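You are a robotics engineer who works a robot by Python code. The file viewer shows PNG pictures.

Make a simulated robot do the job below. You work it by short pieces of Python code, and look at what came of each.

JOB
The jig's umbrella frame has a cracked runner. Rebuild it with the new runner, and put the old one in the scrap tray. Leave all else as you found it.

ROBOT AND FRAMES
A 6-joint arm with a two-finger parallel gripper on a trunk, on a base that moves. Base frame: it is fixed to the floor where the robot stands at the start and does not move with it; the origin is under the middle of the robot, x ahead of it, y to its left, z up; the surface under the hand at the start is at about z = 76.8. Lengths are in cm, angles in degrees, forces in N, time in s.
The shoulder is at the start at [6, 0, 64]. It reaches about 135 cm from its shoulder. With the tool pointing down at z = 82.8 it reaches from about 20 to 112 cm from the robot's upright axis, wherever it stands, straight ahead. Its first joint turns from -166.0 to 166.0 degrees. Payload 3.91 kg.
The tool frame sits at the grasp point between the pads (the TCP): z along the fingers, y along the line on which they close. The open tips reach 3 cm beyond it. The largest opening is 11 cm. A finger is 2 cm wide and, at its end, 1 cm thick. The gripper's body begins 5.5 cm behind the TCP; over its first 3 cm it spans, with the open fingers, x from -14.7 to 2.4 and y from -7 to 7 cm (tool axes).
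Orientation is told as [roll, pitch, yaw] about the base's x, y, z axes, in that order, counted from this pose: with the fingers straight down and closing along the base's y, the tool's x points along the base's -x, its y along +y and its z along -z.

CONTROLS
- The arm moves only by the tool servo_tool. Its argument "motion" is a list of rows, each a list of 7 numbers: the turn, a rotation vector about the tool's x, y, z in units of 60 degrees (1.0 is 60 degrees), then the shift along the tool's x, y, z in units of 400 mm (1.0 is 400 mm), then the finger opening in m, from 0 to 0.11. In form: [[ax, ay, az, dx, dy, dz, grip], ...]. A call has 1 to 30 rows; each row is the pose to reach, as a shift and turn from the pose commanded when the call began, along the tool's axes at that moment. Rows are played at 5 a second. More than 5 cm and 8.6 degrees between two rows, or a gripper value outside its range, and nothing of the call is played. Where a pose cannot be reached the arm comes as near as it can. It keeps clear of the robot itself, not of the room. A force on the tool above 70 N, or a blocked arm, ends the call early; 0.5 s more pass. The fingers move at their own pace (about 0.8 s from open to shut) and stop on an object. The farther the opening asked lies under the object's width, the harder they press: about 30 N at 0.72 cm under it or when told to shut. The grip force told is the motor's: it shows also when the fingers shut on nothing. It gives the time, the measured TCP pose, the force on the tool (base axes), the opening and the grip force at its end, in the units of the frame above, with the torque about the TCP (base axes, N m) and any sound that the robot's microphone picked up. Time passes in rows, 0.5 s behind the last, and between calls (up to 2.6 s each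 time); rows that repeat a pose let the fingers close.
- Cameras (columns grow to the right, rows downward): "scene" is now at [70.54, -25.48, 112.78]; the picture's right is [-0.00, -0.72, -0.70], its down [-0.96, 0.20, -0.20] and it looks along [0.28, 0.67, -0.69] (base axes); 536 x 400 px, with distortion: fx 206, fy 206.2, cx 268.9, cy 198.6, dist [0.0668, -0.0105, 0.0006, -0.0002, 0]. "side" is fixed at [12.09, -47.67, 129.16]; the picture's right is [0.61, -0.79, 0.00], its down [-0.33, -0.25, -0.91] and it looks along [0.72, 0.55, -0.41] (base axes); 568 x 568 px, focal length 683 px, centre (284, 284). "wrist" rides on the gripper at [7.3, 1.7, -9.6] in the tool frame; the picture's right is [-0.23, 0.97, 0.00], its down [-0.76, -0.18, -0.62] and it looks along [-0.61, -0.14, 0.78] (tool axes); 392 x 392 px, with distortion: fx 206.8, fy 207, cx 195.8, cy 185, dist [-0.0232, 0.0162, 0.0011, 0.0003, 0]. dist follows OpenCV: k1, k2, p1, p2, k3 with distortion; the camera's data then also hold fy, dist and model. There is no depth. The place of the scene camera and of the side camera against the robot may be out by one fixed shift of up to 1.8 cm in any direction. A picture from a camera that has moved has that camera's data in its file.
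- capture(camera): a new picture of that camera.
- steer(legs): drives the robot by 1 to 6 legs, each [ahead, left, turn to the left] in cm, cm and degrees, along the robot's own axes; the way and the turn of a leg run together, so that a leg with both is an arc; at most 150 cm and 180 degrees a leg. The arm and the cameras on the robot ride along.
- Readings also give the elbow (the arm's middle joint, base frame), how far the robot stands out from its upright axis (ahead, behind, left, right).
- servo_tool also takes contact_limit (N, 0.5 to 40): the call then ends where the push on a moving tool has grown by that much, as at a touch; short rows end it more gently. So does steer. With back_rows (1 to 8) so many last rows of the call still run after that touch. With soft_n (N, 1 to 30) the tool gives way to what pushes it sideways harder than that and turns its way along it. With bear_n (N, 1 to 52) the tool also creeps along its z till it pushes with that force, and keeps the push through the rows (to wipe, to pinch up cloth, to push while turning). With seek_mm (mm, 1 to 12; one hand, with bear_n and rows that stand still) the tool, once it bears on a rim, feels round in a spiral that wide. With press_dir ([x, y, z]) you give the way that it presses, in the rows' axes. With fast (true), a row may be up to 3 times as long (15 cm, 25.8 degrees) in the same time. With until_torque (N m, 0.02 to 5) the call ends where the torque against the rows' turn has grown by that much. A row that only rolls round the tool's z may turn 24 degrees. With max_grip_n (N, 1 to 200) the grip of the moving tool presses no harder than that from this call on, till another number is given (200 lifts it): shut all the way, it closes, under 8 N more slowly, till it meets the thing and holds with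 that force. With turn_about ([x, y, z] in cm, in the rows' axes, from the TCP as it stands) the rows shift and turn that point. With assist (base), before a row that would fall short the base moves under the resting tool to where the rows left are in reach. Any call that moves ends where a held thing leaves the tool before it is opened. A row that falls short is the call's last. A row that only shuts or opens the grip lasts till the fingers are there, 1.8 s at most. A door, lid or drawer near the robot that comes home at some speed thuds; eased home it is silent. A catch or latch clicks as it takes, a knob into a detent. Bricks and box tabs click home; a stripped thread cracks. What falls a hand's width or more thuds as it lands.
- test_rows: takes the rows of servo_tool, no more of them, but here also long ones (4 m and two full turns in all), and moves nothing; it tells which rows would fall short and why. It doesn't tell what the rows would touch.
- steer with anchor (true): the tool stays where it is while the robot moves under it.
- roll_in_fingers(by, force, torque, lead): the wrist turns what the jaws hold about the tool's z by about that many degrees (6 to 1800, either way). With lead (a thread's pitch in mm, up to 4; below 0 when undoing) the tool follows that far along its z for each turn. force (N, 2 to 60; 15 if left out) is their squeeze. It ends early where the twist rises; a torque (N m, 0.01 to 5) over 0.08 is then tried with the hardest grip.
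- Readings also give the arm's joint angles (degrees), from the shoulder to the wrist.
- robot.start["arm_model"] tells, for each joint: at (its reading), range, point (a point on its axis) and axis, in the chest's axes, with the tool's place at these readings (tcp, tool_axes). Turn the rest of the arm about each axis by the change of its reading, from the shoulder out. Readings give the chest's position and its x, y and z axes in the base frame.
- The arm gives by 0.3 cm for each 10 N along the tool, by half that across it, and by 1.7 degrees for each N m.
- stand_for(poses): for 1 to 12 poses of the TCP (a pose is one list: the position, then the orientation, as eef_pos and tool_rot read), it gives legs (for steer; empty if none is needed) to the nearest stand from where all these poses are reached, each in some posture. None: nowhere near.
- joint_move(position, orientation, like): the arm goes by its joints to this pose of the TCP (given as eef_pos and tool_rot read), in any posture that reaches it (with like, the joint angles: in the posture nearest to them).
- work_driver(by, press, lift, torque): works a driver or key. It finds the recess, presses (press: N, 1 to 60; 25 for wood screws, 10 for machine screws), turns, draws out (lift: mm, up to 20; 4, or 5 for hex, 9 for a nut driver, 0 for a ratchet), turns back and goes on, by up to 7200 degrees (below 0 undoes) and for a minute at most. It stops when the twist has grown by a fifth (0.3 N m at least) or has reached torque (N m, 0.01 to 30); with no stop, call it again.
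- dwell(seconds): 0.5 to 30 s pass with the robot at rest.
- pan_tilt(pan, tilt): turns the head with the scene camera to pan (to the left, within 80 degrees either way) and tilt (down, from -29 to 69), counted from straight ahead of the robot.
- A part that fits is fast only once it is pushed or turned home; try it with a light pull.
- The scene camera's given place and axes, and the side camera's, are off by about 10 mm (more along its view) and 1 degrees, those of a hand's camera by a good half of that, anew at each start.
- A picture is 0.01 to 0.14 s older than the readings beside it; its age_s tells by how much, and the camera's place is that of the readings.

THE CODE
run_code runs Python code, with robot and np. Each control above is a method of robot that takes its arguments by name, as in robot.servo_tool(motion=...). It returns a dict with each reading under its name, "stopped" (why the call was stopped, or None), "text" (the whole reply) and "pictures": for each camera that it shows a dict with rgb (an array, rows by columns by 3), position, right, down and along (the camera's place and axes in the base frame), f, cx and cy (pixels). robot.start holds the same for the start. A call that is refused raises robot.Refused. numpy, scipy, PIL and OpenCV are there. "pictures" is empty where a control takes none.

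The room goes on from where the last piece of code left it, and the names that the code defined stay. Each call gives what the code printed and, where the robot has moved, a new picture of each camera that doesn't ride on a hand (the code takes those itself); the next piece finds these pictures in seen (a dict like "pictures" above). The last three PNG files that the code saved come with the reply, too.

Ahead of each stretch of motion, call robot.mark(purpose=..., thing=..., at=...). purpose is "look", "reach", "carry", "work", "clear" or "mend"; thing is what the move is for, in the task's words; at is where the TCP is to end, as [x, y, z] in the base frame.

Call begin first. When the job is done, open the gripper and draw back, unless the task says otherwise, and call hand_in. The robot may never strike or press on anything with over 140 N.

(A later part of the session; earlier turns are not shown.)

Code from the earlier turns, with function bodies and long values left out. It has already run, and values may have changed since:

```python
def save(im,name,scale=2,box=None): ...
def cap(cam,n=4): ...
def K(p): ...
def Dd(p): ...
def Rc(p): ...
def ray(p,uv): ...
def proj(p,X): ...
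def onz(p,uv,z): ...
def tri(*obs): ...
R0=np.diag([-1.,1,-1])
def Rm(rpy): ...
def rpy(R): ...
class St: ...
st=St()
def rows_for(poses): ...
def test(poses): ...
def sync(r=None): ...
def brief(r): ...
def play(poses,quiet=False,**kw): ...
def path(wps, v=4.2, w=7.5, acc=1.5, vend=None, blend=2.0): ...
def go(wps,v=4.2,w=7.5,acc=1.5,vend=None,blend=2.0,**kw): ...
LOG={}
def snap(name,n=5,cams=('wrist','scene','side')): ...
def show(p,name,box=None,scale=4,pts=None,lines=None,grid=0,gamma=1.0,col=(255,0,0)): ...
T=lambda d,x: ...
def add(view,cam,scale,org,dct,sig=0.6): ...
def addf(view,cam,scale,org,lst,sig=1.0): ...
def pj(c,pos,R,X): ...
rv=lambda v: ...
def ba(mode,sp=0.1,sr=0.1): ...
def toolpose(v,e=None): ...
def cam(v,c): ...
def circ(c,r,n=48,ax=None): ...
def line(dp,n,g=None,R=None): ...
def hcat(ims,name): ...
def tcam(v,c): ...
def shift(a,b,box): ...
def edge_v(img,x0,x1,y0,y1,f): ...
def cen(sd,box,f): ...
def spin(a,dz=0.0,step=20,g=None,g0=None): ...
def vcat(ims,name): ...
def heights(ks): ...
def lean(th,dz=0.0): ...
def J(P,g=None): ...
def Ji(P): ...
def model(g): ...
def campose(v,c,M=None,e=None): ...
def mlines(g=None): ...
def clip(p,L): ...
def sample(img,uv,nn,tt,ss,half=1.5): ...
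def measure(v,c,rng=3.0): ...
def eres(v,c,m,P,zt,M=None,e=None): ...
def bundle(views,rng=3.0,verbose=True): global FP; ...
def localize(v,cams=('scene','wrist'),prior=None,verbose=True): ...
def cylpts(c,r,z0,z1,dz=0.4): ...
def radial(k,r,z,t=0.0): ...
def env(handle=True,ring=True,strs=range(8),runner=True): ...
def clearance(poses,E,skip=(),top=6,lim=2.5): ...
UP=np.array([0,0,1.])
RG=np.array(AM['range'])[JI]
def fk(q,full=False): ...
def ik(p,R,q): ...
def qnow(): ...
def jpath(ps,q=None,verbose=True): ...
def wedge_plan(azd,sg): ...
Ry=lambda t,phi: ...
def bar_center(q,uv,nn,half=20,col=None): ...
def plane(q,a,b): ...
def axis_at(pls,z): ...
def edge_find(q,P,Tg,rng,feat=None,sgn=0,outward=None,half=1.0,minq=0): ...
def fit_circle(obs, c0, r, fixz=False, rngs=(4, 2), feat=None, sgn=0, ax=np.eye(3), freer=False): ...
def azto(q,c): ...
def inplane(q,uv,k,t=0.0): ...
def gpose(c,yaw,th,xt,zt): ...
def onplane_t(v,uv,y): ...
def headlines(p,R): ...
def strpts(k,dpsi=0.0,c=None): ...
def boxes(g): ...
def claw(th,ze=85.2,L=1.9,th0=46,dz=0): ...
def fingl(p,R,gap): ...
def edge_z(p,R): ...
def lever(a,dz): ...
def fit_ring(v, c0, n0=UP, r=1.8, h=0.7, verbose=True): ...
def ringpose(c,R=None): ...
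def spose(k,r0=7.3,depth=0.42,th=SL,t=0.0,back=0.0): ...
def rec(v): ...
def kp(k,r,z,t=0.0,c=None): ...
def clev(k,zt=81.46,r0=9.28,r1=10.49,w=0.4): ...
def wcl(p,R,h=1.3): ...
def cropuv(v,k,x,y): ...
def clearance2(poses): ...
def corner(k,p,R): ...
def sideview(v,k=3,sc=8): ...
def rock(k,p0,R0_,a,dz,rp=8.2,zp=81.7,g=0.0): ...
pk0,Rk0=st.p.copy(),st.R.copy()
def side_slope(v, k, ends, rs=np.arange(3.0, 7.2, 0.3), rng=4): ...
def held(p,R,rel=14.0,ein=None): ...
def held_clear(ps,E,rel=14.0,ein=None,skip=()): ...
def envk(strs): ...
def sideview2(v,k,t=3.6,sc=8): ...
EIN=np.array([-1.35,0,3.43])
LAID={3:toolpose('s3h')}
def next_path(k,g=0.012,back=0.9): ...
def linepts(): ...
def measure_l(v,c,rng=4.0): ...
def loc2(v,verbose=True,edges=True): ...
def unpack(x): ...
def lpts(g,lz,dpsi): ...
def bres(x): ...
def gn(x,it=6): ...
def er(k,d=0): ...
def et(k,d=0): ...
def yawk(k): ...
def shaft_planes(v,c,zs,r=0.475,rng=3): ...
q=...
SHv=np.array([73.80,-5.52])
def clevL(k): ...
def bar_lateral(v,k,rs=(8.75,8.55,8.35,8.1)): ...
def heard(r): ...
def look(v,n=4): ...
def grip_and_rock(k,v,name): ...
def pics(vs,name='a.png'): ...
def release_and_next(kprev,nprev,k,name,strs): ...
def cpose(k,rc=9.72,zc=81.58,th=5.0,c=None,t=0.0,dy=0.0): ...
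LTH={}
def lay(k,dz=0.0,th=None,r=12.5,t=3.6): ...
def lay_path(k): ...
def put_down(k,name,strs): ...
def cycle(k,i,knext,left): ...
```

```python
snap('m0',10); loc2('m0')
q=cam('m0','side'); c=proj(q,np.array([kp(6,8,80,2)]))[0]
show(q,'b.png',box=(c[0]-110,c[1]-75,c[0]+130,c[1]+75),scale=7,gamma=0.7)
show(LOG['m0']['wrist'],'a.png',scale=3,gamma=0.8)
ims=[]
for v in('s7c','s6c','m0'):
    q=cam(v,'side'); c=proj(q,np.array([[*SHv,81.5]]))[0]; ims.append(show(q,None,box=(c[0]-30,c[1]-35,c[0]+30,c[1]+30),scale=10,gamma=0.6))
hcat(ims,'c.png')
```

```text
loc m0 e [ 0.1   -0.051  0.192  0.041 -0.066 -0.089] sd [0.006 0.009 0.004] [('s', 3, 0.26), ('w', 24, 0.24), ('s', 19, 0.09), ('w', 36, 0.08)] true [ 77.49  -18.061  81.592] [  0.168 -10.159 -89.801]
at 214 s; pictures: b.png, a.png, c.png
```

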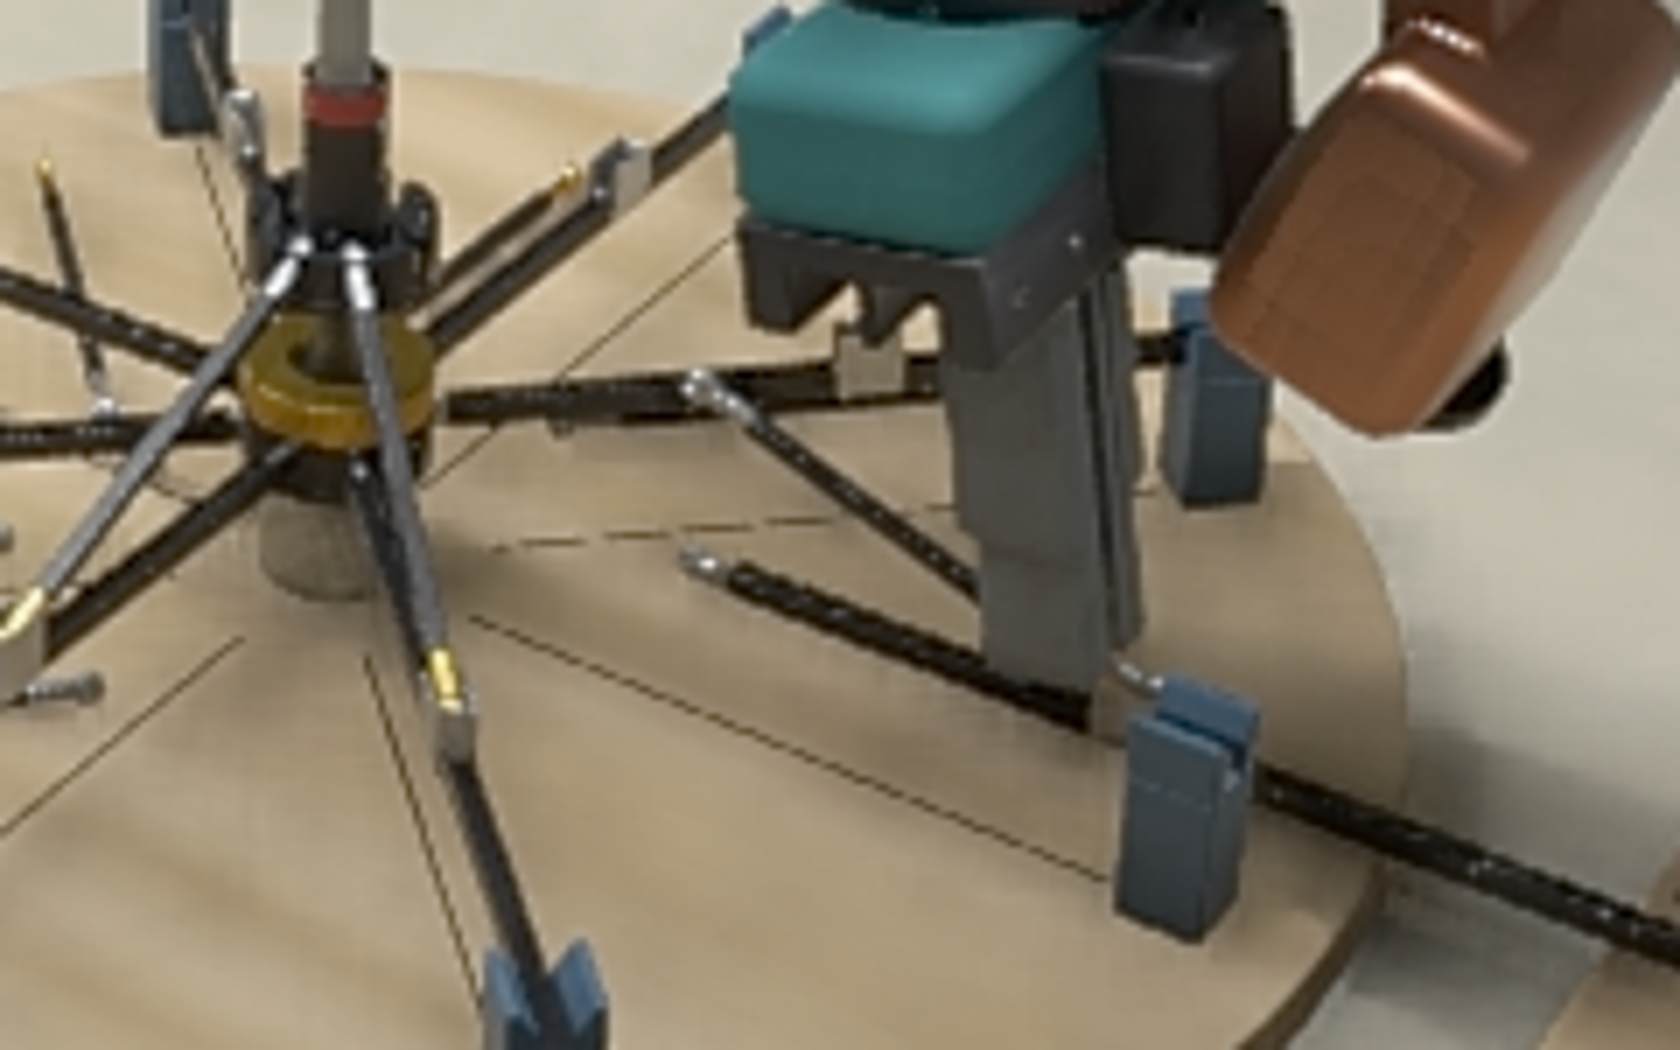

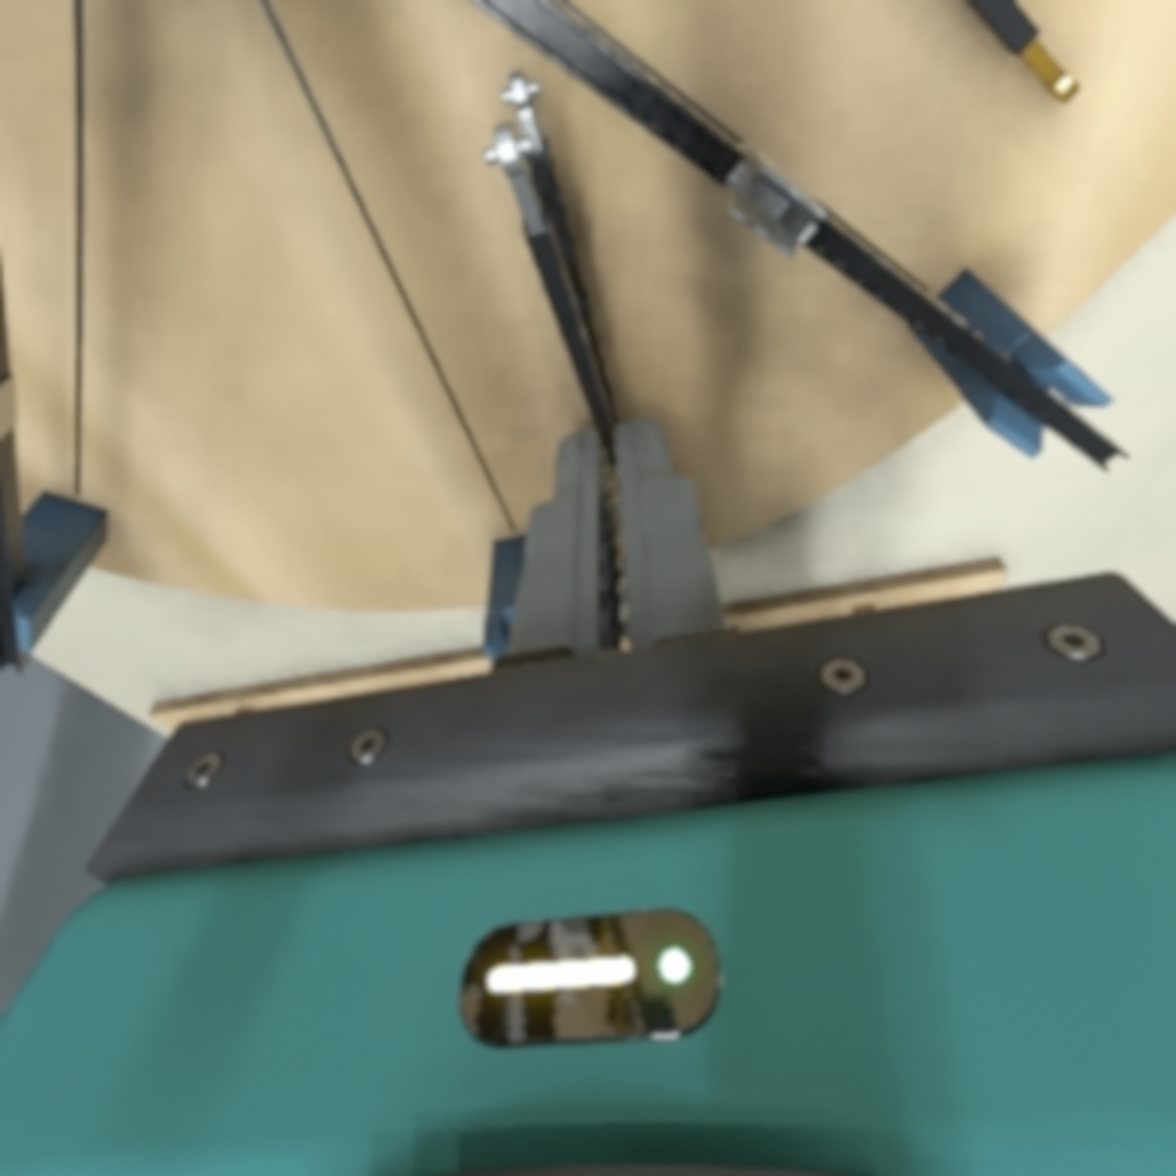

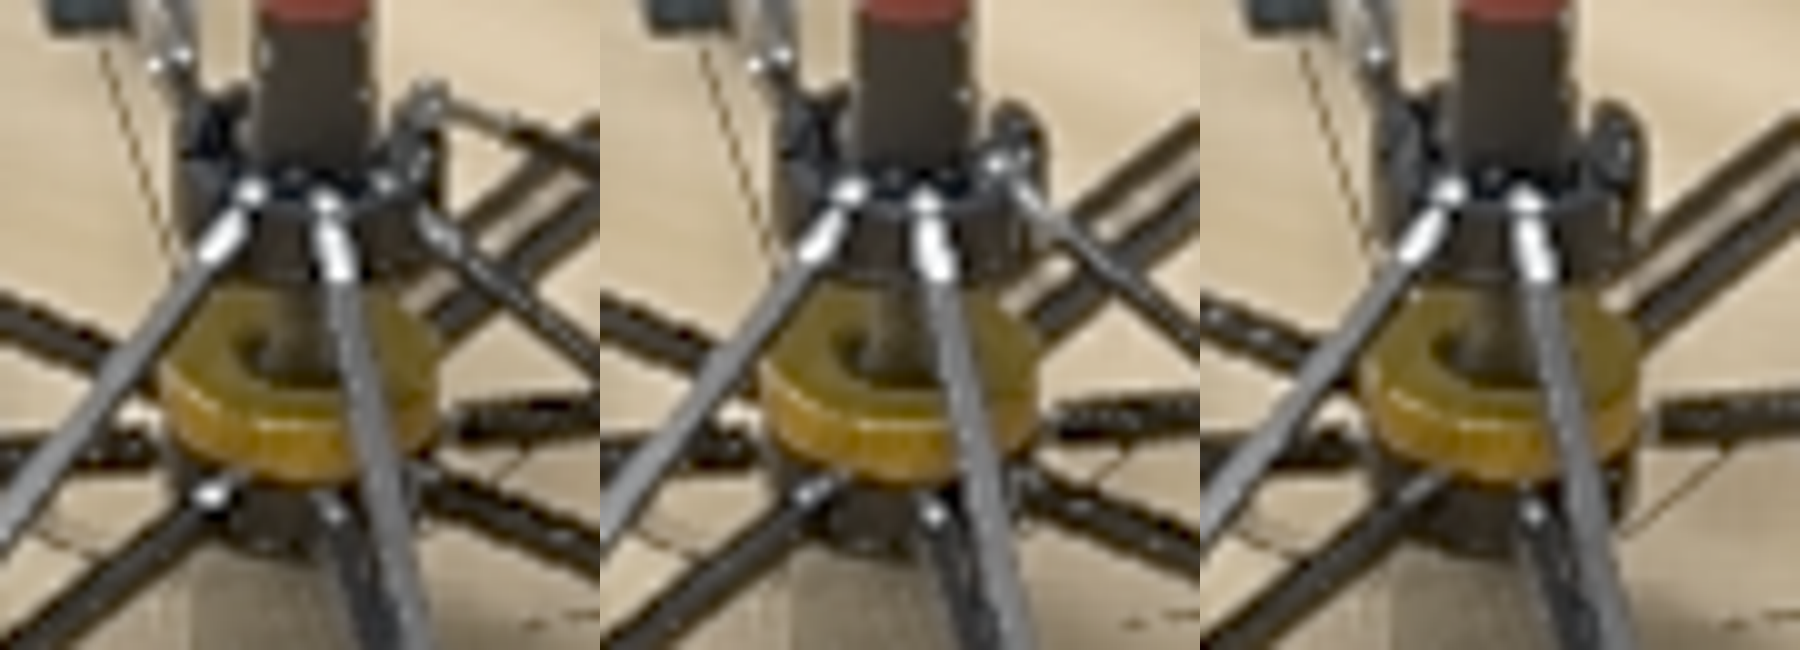

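```python
def cropuv2(v,k,x,y):
    c=proj(cam(v,'scene'),np.array([np.r_[73.75,-5.50,0]+er(k)*9.7+UP*81.3]))[0]; b=[int(round(c[0]-35)),int(round(c[1]-30))]; return (b[0]+x/8-0.5,b[1]+y/8-0.5)
def inpl(q,uv,k,t=0.0):
    o,d=ray(q,uv); c=np.r_[SHv,0]; X=o+d*((c+t*et(k)-o)@et(k))/(d@et(k)); return np.array([(X-c)@er(k),X[2]])
q=cam('s3a','scene')
print('clevis bottom/top inner',inpl(q,cropuv2('s3a',4,490,85),4,-.34),inpl(q,cropuv2('s3a',4,385,268),4,-.34),'rib top',inpl(q,cropuv2('s3a',4,440,185),4,.25))
print('k2',inpl(q,cropuv2('s3a',2,1218-1120,88),2,.34),inpl(q,cropuv2('s3a',2,1325-1120,268),2,.34))
p,R=toolpose('m0'); print('corner',corner(6,p,R))
q=cam('m0','scene'); zt_=77.2+1.32
show(q,'a.png',box=(225,150,310,280),scale=8,gamma=0.55,grid=10)
q=cam('m0','wrist'); show(q,'b.png',box=(150,10,210,90),scale=12,gamma=0.8,grid=10)
```

```text
clevis bottom/top inner [ 9.337 80.189] [ 9.353 81.404] rib top [ 9.259 80.545]
k2 [ 9.404 80.237] [ 9.396 81.417]
corner [14.077  3.616 78.816]
at 214 s; pictures: a.png, b.png
```

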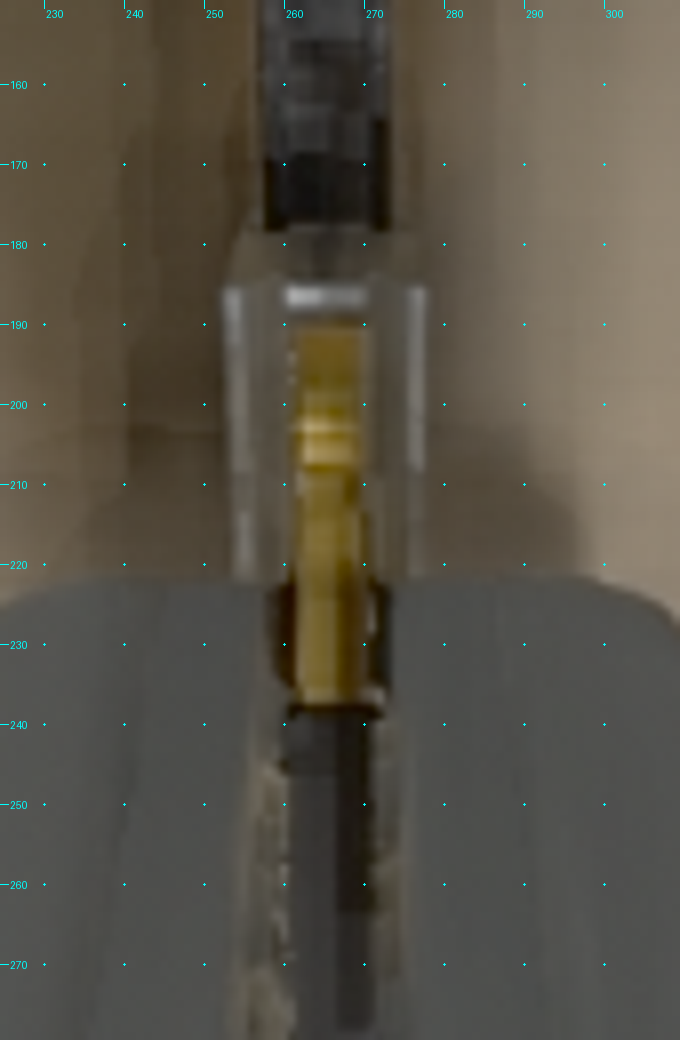

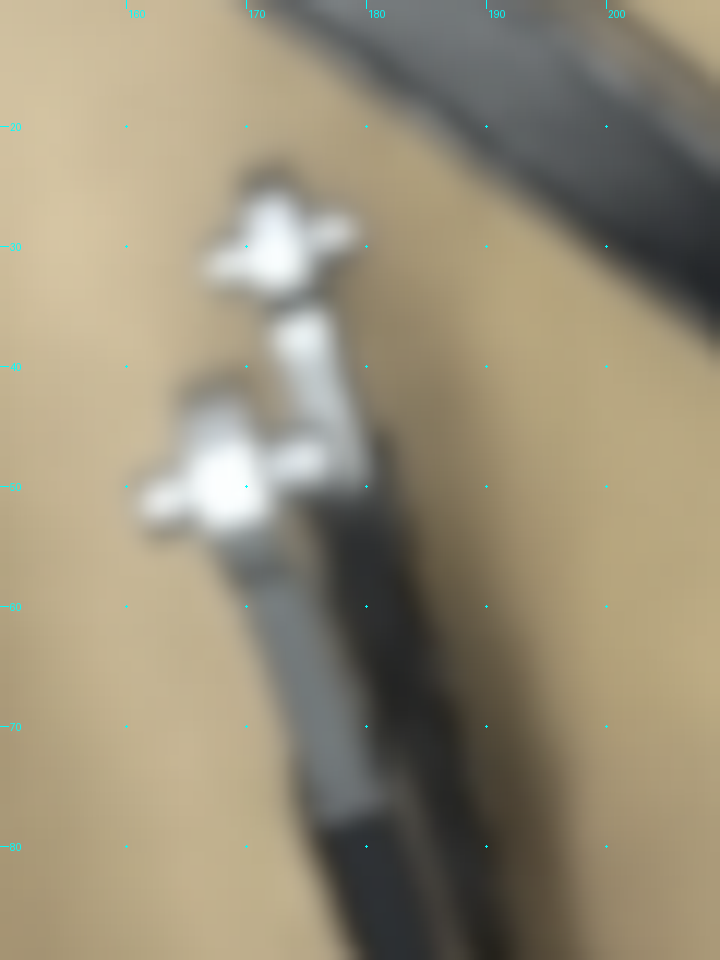

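```python
q=cam('m0','scene'); X=onz(q,(265,185.3),78.42)-np.r_[SHv,0]; dr=X@er(6)-10.55; tt=X@et(6); print(dr,tt)
pt,Rt=toolpose('m0'); dcmd=pt-st.p; print(dcmd)
robot.mark(purpose='mend',thing='rib that came out with stretcher 6: part the two',at=[float(x) for x in cpose(6,9.72+dr,78.52,t=tt)[0]])
p_un=st.p+[0,0,0.97]
r=play([(st.p+[0,0,0.5],st.R,0.0),(p_un,st.R,0.0),(p_un,st.R,0.0)],quiet=True)
p,R=look('m1'); print(r['contact_force'],corner(6,p,R))
r=play([(st.p,st.R,0.011)],quiet=True)
p,R=look('m2'); q=cam('m2','scene')
show(q,'a.png',box=(225,150,310,280),scale=8,gamma=0.55,grid=10,lines=[clev(6,78.42,9.37+dr,10.55+dr,.34)+et(6)*tt])
```

```text
4.424149822679805 3.618958593885874
[ 0.011 -0.064  1.006]
loc m1 e [ 0.104 -0.045  0.137 -0.09   0.048 -0.079] sd [0.006 0.009 0.004] [('s', 4, 0.23), ('w', 23, 0.29), ('s', 22, 0.1), ('w', 38, 0.14)] true [ 77.544 -18.055  81.577] [ -0.15   -9.99  -89.771]
[-1.5, -1.8, 4.4] [14.064  3.653 78.796]
loc m2 e [ 0.124 -0.04   0.151  0.024  0.093 -0.143] sd [0.007 0.009 0.004] [('s', 3, 0.34), ('w', 24, 0.29), ('s', 19, 0.07), ('w', 37, 0.17)] true [ 77.554 -18.05   81.591] [ -0.194  -9.875 -89.727]
at 216 s; pictures: scene, side, a.png
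```

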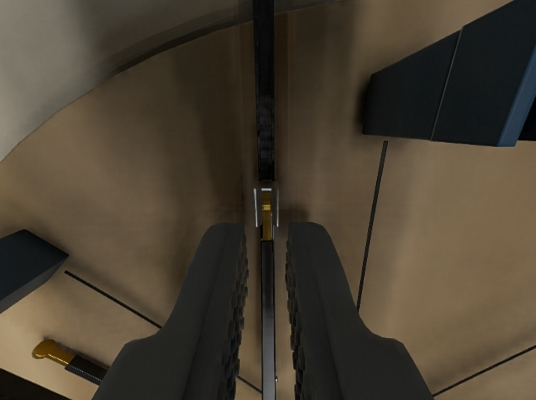

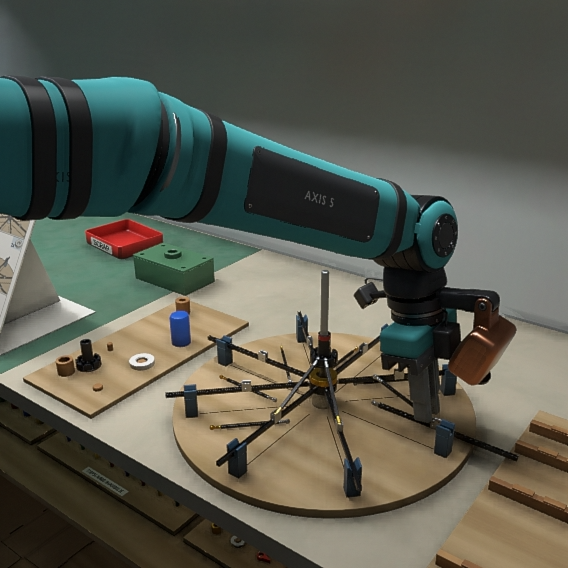

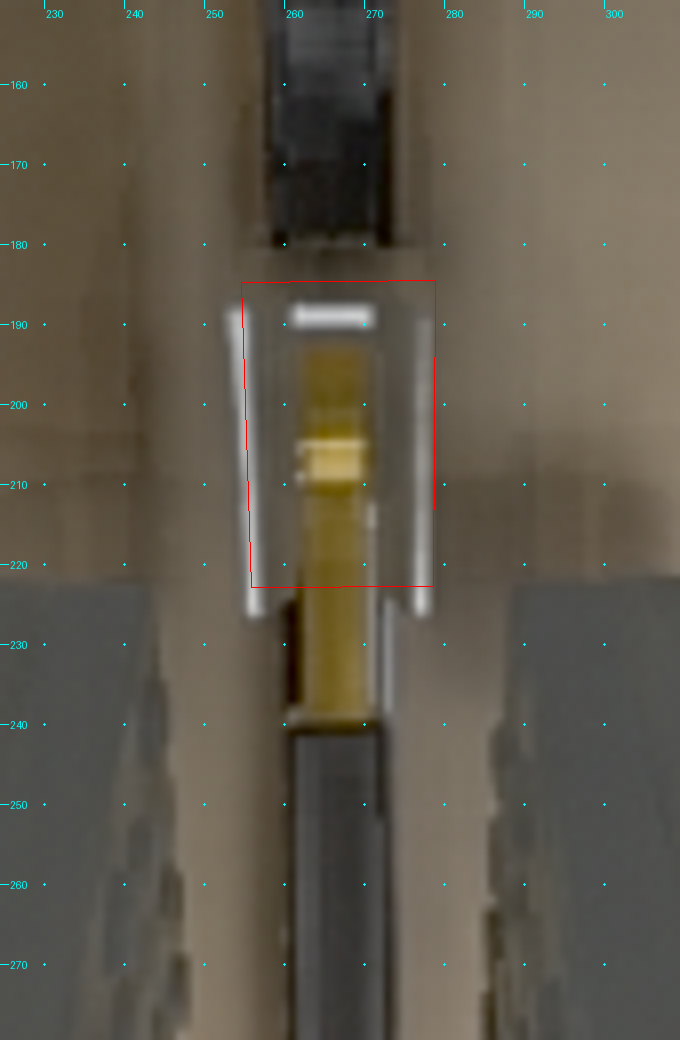

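```python
dr,tt=4.33,3.64
pt,Rt=toolpose('m2'); st.p=st.p+(pt-st.p)*0.6
pK,RK=cpose(6,9.72+dr,78.54,t=tt)
ps=path([(pK,RK,0.011)],v=0.8,w=5,acc=0.5,vend=0.3)+[(pK,RK,0.0)]
print([corner(6,p,R).round(2) for p,R,g in ps])
r=play(ps,quiet=True); p,R=look('s6b2'); print(corner(6,p,R),r['finger_gap'],r['contact_force'],heard(r))
assert 0.2<r['finger_gap']<0.42
def rock(k,p0,R0_,a,dz,rp=8.2,zp=81.7,g=0.0):
    piv=kp(k,rp,zp); Q=rv(et(k)*a); return piv+[0,0,dz]+Q@(p0-piv),Q@R0_,g
pk0,Rk0=st.p.copy(),st.R.copy()
ps=[rock(6,pk0,Rk0,a,dz,rp=8.6+dr,zp=78.7) for a,dz in[(2,-.05),(4.5,-.1),(7,-.1),(10,-.05),(13,0.05)]]
r=play(ps,quiet=True); p,R=look('s6c2'); print(corner(6,p,R),r['finger_gap'],r['contact_force'],heard(r))
q=cam('s6c2','side'); c=proj(q,np.array([kp(6,12,79,3.6)]))[0]
vcat([show(cam(v,'side'),None,box=(c[0]-60,c[1]-45,c[0]+100,c[1]+35),scale=7,gamma=0.7) for v in('s6b2','s6c2')],'b.png')
```

```text
[array([14.05,  3.64, 78.77]), array([14.06,  3.64, 78.7 ]), array([14.06,  3.64, 78.62]), array([14.06,  3.64, 78.57]), array([14.05,  3.64, 78.55]), array([14.05,  3.64, 78.54]), array([14.05,  3.64, 78.54])]
loc s6b2 e [ 0.002 -0.065 -0.006 -0.069  0.027  0.047] sd [0.006 0.006 0.004] [('s', 2, 0.98), ('w', 22, 0.2), ('s', 40, 0.07), ('w', 38, 0.07)] true [ 77.422 -18.805  81.534] [ -0.028   4.932 -89.656]
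[14.046  3.536 78.459] 0.6 [0.5, -0.4, 0.3] []
Traceback (most recent call last):
  File "code115", line 7, in <module>
    assert 0.2<r['finger_gap']<0.42
           ^^^^^^^^^^^^^^^^^^^^^^^^
AssertionError
at 218 s; pictures: scene, side
```

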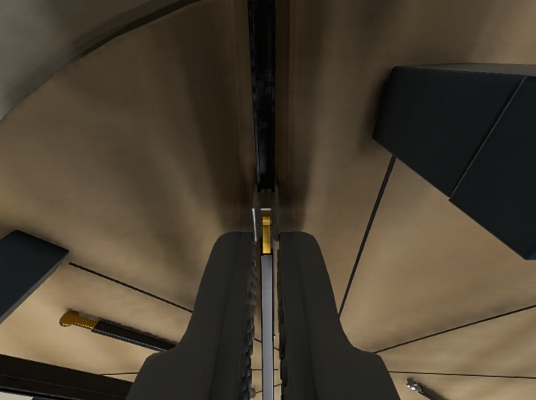

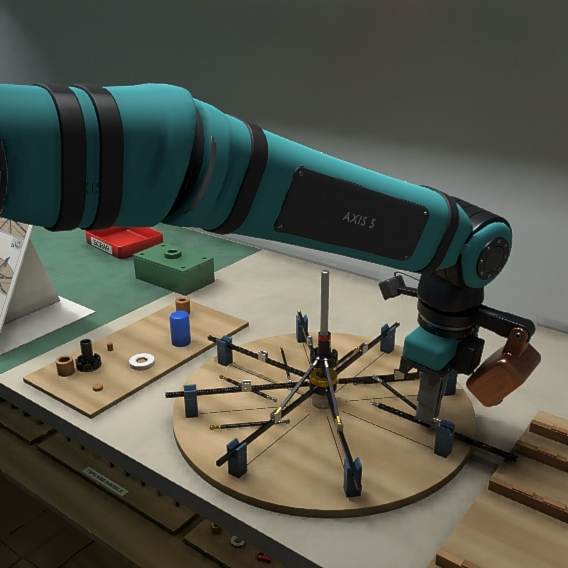

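```python
pK2=st.p+[0,0,0.16]
r=play([(st.p,st.R,0.011),(pK2,st.R,0.011),(pK2,st.R,0.011),(pK2,st.R,0.0)],quiet=True); p,R=look('s6b3'); print(corner(6,p,R),r['finger_gap'],r['contact_force'],heard(r))
assert 0.2<r['finger_gap']<0.42
pk0,Rk0=st.p.copy(),st.R.copy()
ps=[rock(6,pk0,Rk0,a,dz,rp=8.6+dr,zp=78.8) for a,dz in[(2,-.05),(4.5,-.1),(7,-.1),(10,-.08),(13,0.0)]]
r=play(ps,quiet=True); p,R=look('s6c2'); print(corner(6,p,R),r['finger_gap'],r['contact_force'],heard(r))
q=cam('s6c2','side'); c=proj(q,np.array([kp(6,12,79,3.6)]))[0]
vcat([show(cam(v,'side'),None,box=(c[0]-60,c[1]-45,c[0]+100,c[1]+35),scale=7,gamma=0.7) for v in('s6b3','s6c2')],'b.png')
```

```text
loc s6b3 e [-0.018 -0.081 -0.043 -0.08  -0.056  0.006] sd [0.006 0.006 0.004] [('s', 2, 0.68), ('w', 19, 0.24), ('s', 43, 0.06), ('w', 39, 0.08)] true [ 77.462 -18.831  81.687] [ -0.145   5.02  -89.689]
[14.067  3.57  78.611] 0.28 [-0.5, 0.2, 0.1] []
loc s6c2 e [ 0.015  0.055  0.065 -0.087 -0.138 -0.014] sd [0.006 0.007 0.005] [('s', 9, 0.09), ('w', 18, 0.21), ('s', 56, 0.1), ('w', 58, 0.1)] true [ 77.545 -19.515  81.705] [  0.045  17.912 -89.669]
[14.047  3.659 78.542] 0.28 [-0.8, 0.7, 5.5] ['heard: pop']
at 221 s; pictures: scene, side, b.png
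```

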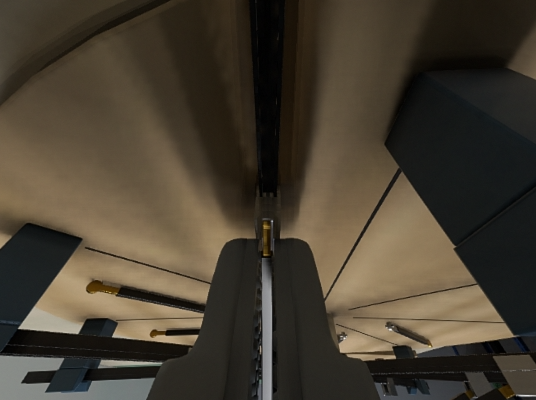

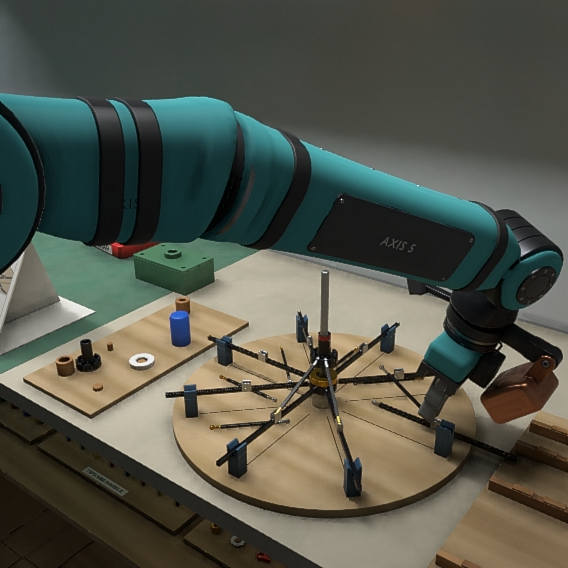

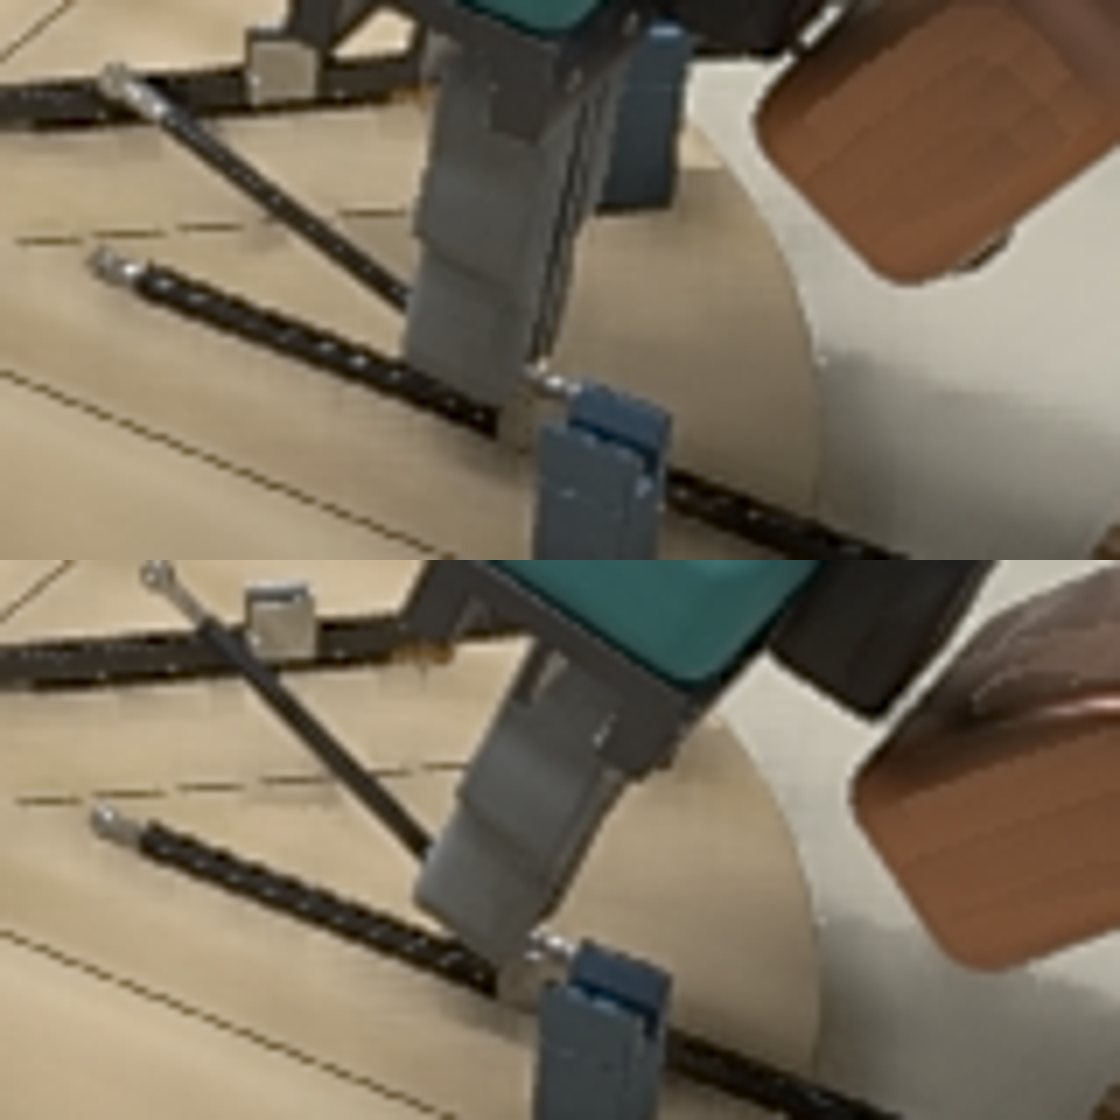

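```python
def lay(k,dz=0.0,th=None,r=12.5,t=3.6):
    th=LTH.get(k,-15.2) if th is None else th; R=rv([0,0,yawk(k)])@rv([0,th,0])@R0
    z=max(77.50-(R@EIN)[2],77.30-(R@np.array([1,0,3.]))[2]); return kp(k,r,z+dz,t),R
robot.mark(purpose='carry',thing='stretcher 6 of 8: lay it on the jig',at=[float(x) for x in lay(6,th=-13,r=15.1,t=6.2)[0]])
r=play([(st.p+[0,0,d],st.R,0.0) for d in(0.45,1.1)],quiet=True); print(heard(r),r['contact_force']); assert not heard(r)
snap('s6f',3)
LTH[6]=-13.0
pl,Rl=lay(6,r=15.1,t=6.2); Ra=rv([0,0,yawk(6)])@rv([0,8,0])@R0
ps=path([(kp(6,15.9,79.7,5.3)-Ra@EIN,Ra,0.0),(pl+[0,0,1.2],Rl,0.0),(pl,Rl,0.0)],v=2.0,w=7,acc=0.7,vend=0.3,blend=0.8)
Ek=envk([4,5]); Ek['ribs']=np.array([kp(k,r,z,t) for k in range(8) if k!=6 for r in np.arange(2,20.3,0.4) for t in(-.25,.25) for z in(80.1,80.65)])
Ek['rib6']=np.array([kp(6,r,77.8,tt) for r in np.arange(5.5,24.6,0.3)]+[kp(6,r,78.55,tt+t) for r in(13.7,14.3,14.9) for t in(-.35,.35)])
clearance([(p,R,0.003) for p,R,g in ps]+[(pl,Rl,0.011)],Ek,top=6); held_clear(ps,Ek,13); jpath(ps)
q=cam('s6f','side'); c=proj(q,np.array([kp(6,12,79,3.6)]))[0]
show(q,'b.png',box=(c[0]-60,c[1]-55,c[0]+100,c[1]+35),scale=7,gamma=0.7)
```

```text
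[] [0.4, 0.5, -0.1]
clear: [((0.34, 10), ('f-', 'bench')), ((0.35, 10), ('f+', 'bench')), ((0.56, 10), ('f-', 'rib6')), ((1.08, 0), ('f+', 'rib6')), ((1.48, 10), ('F-', 'rib6')), ((1.7, 0), ('F-', 'posts'))]
held: [((0.34, 0), 'rib6'), ((0.47, 4), 'clevis'), ((0.6, 4), 'ribs')]
q end [ 12.  19.  95. -14.  64.  83.] margin [144.  99.  52. 146.  40.  89.] maxstep [2. 1. 1. 6. 3. 4.] min|q5| 64.0
at 222 s; pictures: scene, side, b.png
```

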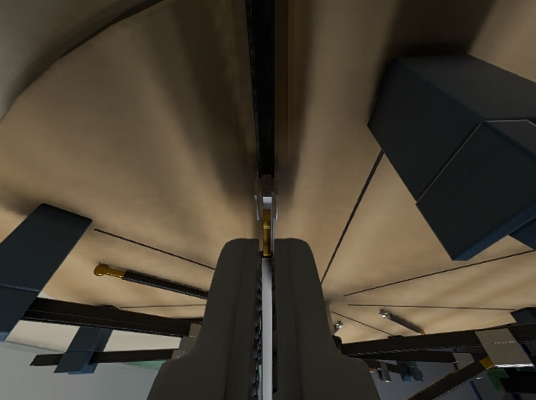

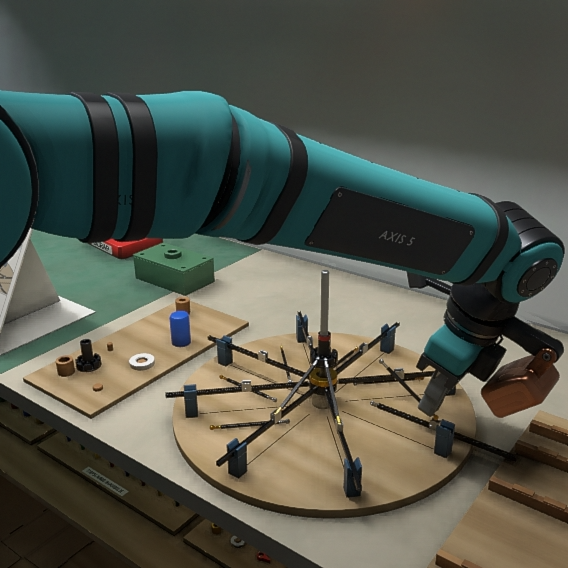

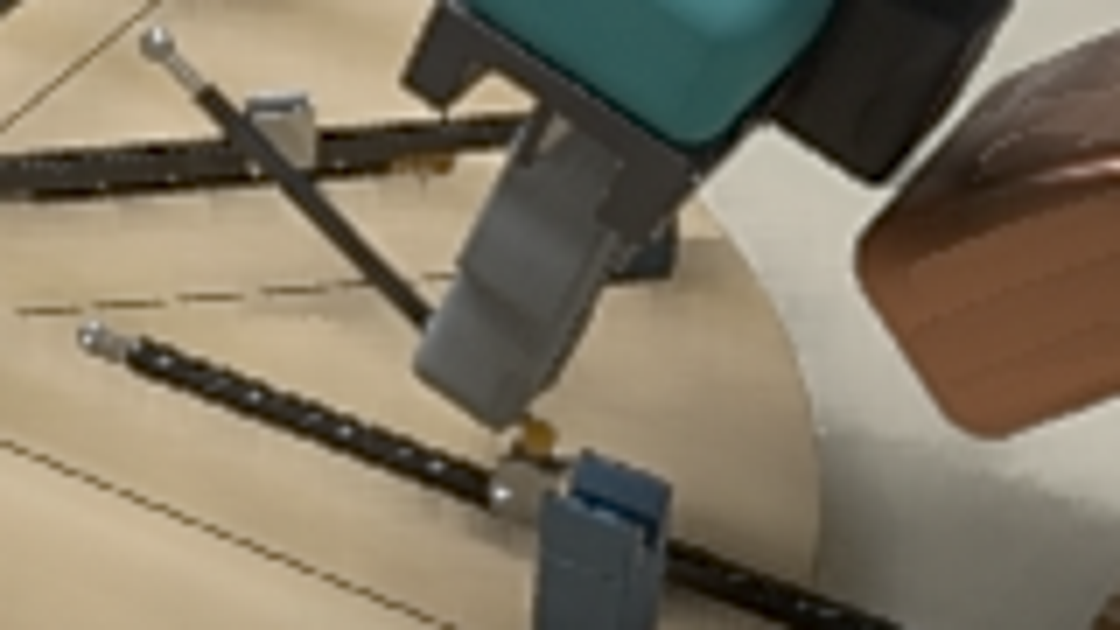

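```python
snap('s6f',10); loc2('s6f')
hcat([show(LOG[v]['scene'],None,box=(235,130,300,270),scale=7,gamma=0.5) for v in('s6c2','s6f')]+[show(LOG[v]['wrist'],None,box=(150,0,240,140),scale=7,gamma=0.8) for v in('s6f',)],'a.png')
q=cam('s6f','side'); c=proj(q,np.array([kp(6,14,78,3.6)]))[0]
vcat([show(cam(v,'side'),None,box=(c[0]-60,c[1]-25,c[0]+100,c[1]+40),scale=9,gamma=0.7) for v in('s6c2','s6f')],'b.png')
```

```text
loc s6f e [-0.039 -0.061  0.035 -0.029 -0.077 -0.002] sd [0.006 0.006 0.005] [('s', 2, 0.21), ('w', 20, 0.22), ('s', 63, 0.09), ('w', 58, 0.09)] true [ 77.411 -19.511  82.615] [ -0.019  17.971 -89.677]
at 222 s; pictures: a.png, b.png
```

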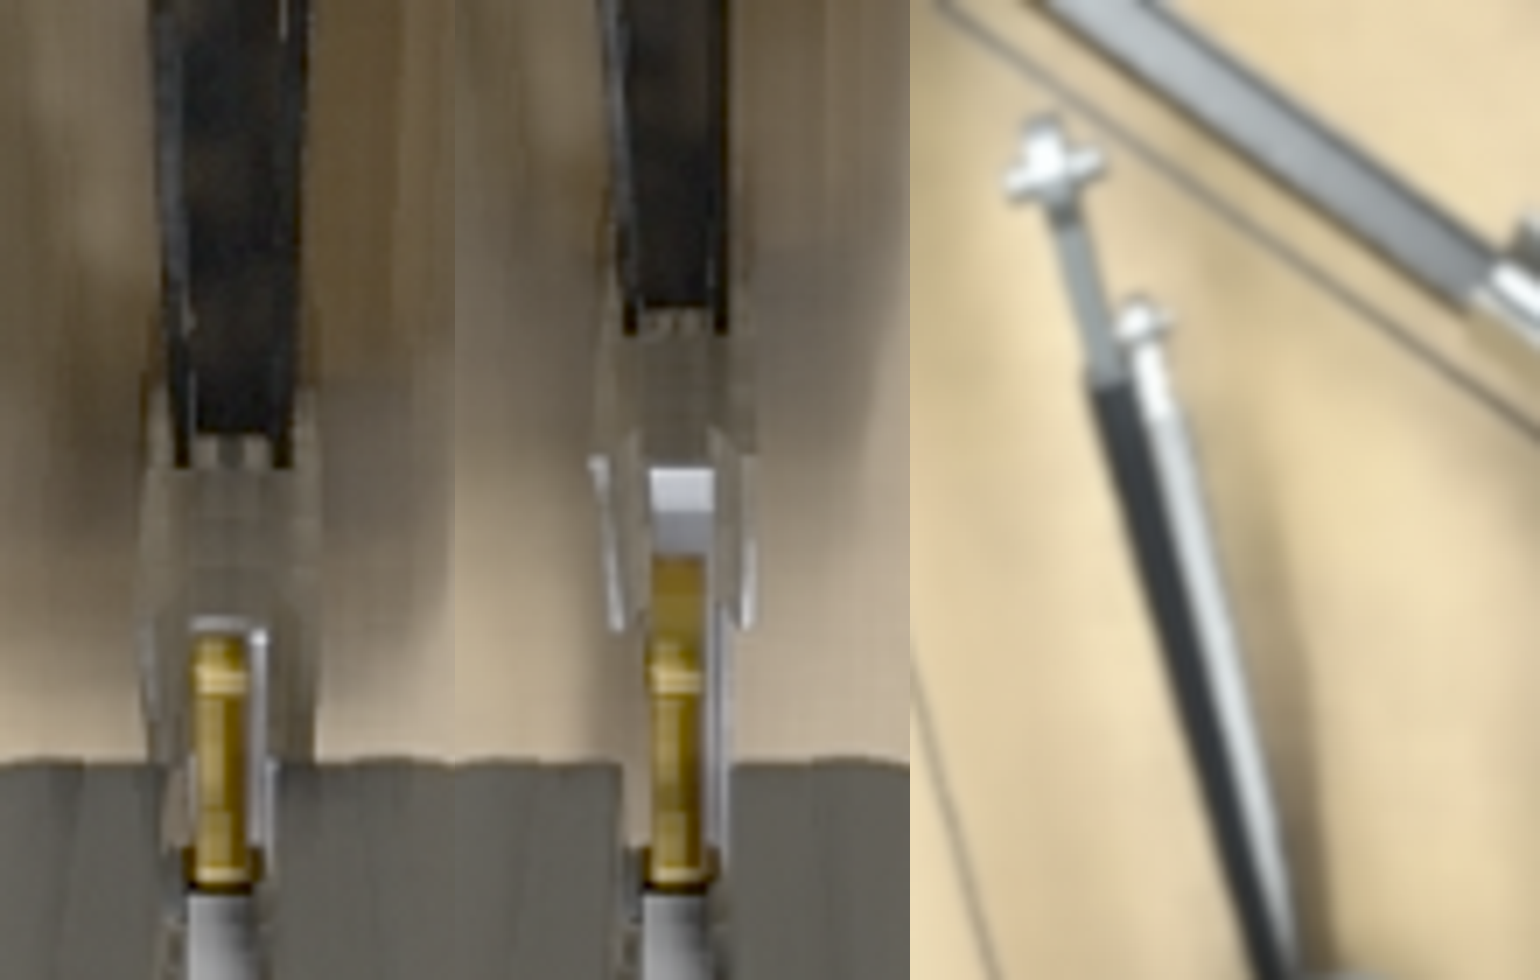

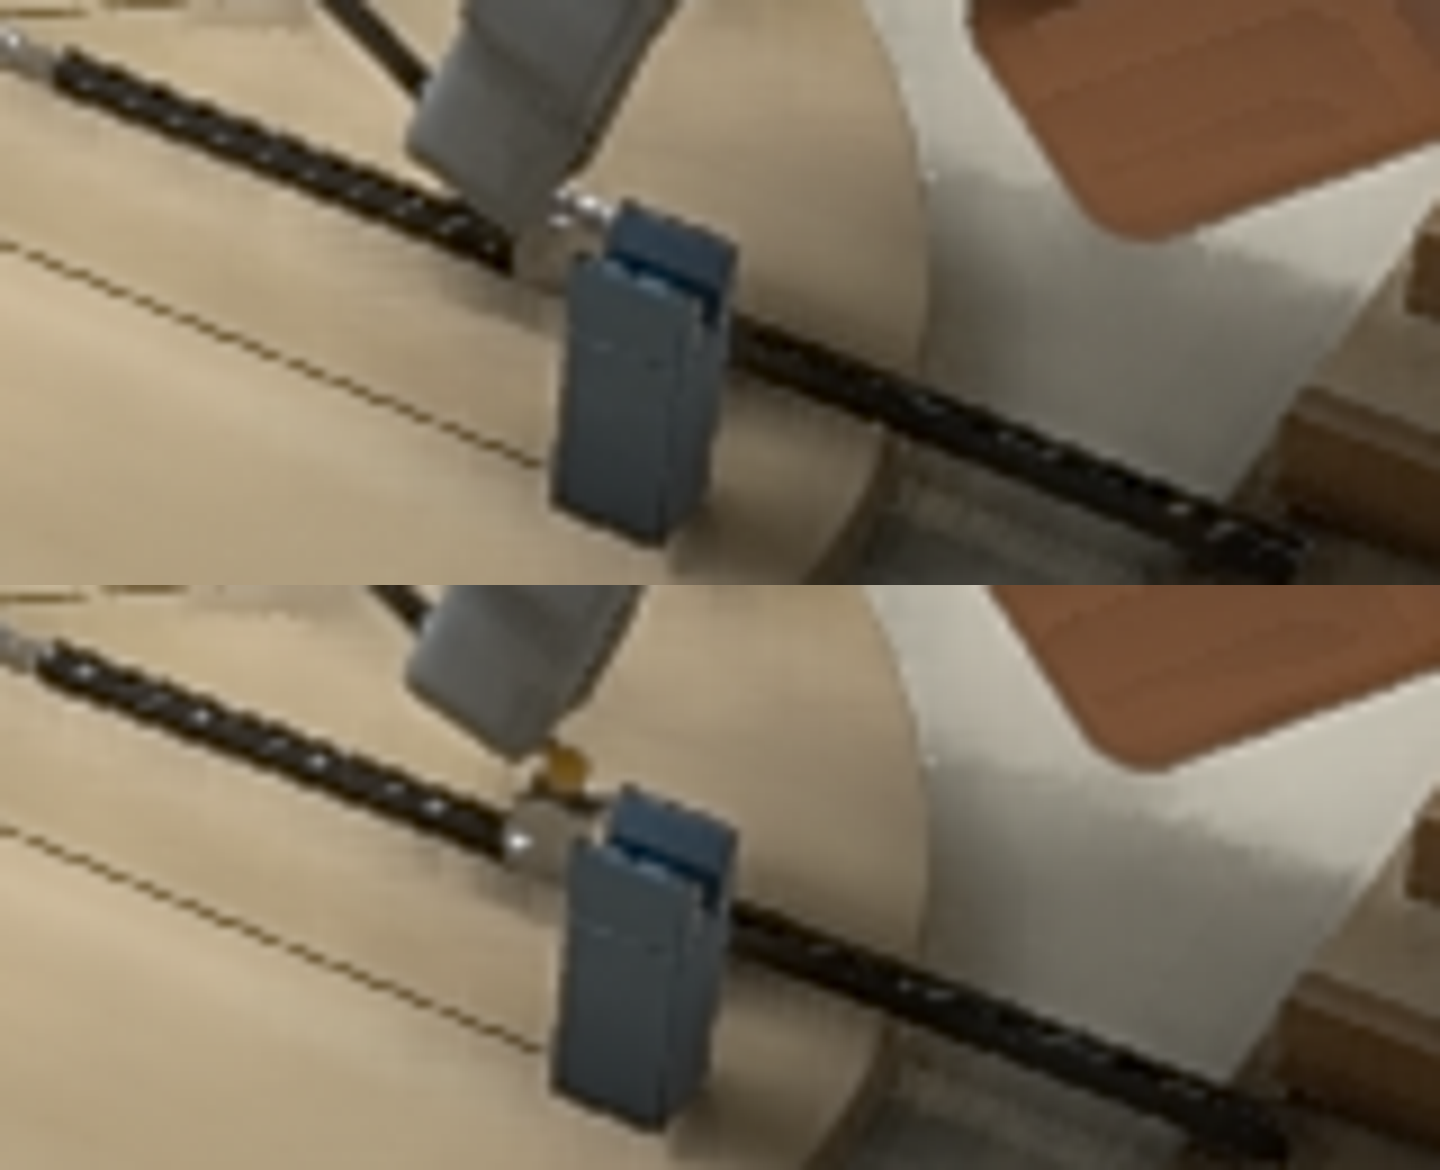

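```python
r=play(ps,quiet=True); p,R=look('s6h'); print('gap',r['finger_gap'],'F',r['contact_force'],heard(r),r['stopped'],'cmd',st.p)
assert p[2]<st.p[2]+0.15 and not heard(r)
def grip_and_rock(k,v,name):
    t=float(np.median(bar_lateral(v,k)[:,0])); assert abs(t)<0.25,t
    st.p,st.R=toolpose(v); pK,RK=cpose(k,t=t)
    ps=path([(pK,RK,0.011)],v=0.5,acc=0.5,vend=0.3)+[(pK,RK,0.0)]
    r=play(ps,quiet=True); p,R=look('s%db'%k); print('t',round(t,3),'corner',corner(k,p,R),'gap',r['finger_gap'],'F',r['contact_force'],heard(r))
    if not(0.2<r['finger_gap']<0.42): return False
    pk0,Rk0=st.p.copy(),st.R.copy(); gap=max(0,corner(k,p,R)[2]-81.46); tot=11+np.degrees(gap/1.55); n=int(np.ceil(tot/2.8))
    ps=[rock(k,pk0,Rk0,tot*(i+1)/n,-0.06 if i<n-1 else 0.0,rp=8.6) for i in range(n)]
    robot.mark(purpose='work',thing=name+': lever its eye out of the rib',at=[float(x) for x in ps[-1][0]])
    r=play(ps,quiet=True); p,R=look('s%dc'%k); print('corner',corner(k,p,R),'gap',r['finger_gap'],'F',r['contact_force'],heard(r))
    return any('pop' in h for h in heard(r))
LAID[6]=toolpose('s6h')
robot.mark(purpose='clear',thing='stretcher 6 of 8',at=[float(x) for x in st.p+[0,0,3]])
play([(st.p,st.R,0.011)],quiet=True); snap('s6i',3)
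ps=next_path(5); c2=clearance2(ps); print(len(ps),c2); clearance(ps[1:],Ek,top=5,skip=[('w','shaft')]); Q=jpath(ps)
pics(['s6h','s6i'])
```

```text
loc s6h e [-0.058  0.035  0.119  0.011  0.011  0.041] sd [0.009 0.006 0.01 ] [('s', 7, 0.25), ('w', 40, 0.14), ('w', 19, 0.08)] true [ 80.042 -20.575  80.509] [ -0.111 -13.089 -89.757]
gap 0.28 F [0.4, -0.3, -0.2] [] None cmd [ 80.095 -20.581  80.538]
12 (0.56, 11)
clear: [((0.73, 10), ('f+', 's5')), ((0.75, 10), ('f-', 's5')), ((0.89, 0), ('f-', 'rib6')), ((1.14, 10), ('f+', 'clevis')), ((1.14, 10), ('f-', 'clevis'))]
q end [ 12.   5. 108.   5.  65. 120.] margin [151.  89.  39. 150.  45.  52.] maxstep [0. 3. 3. 3. 2. 6.] min|q5| 64.0
at 225 s; pictures: scene, side, a.png
```

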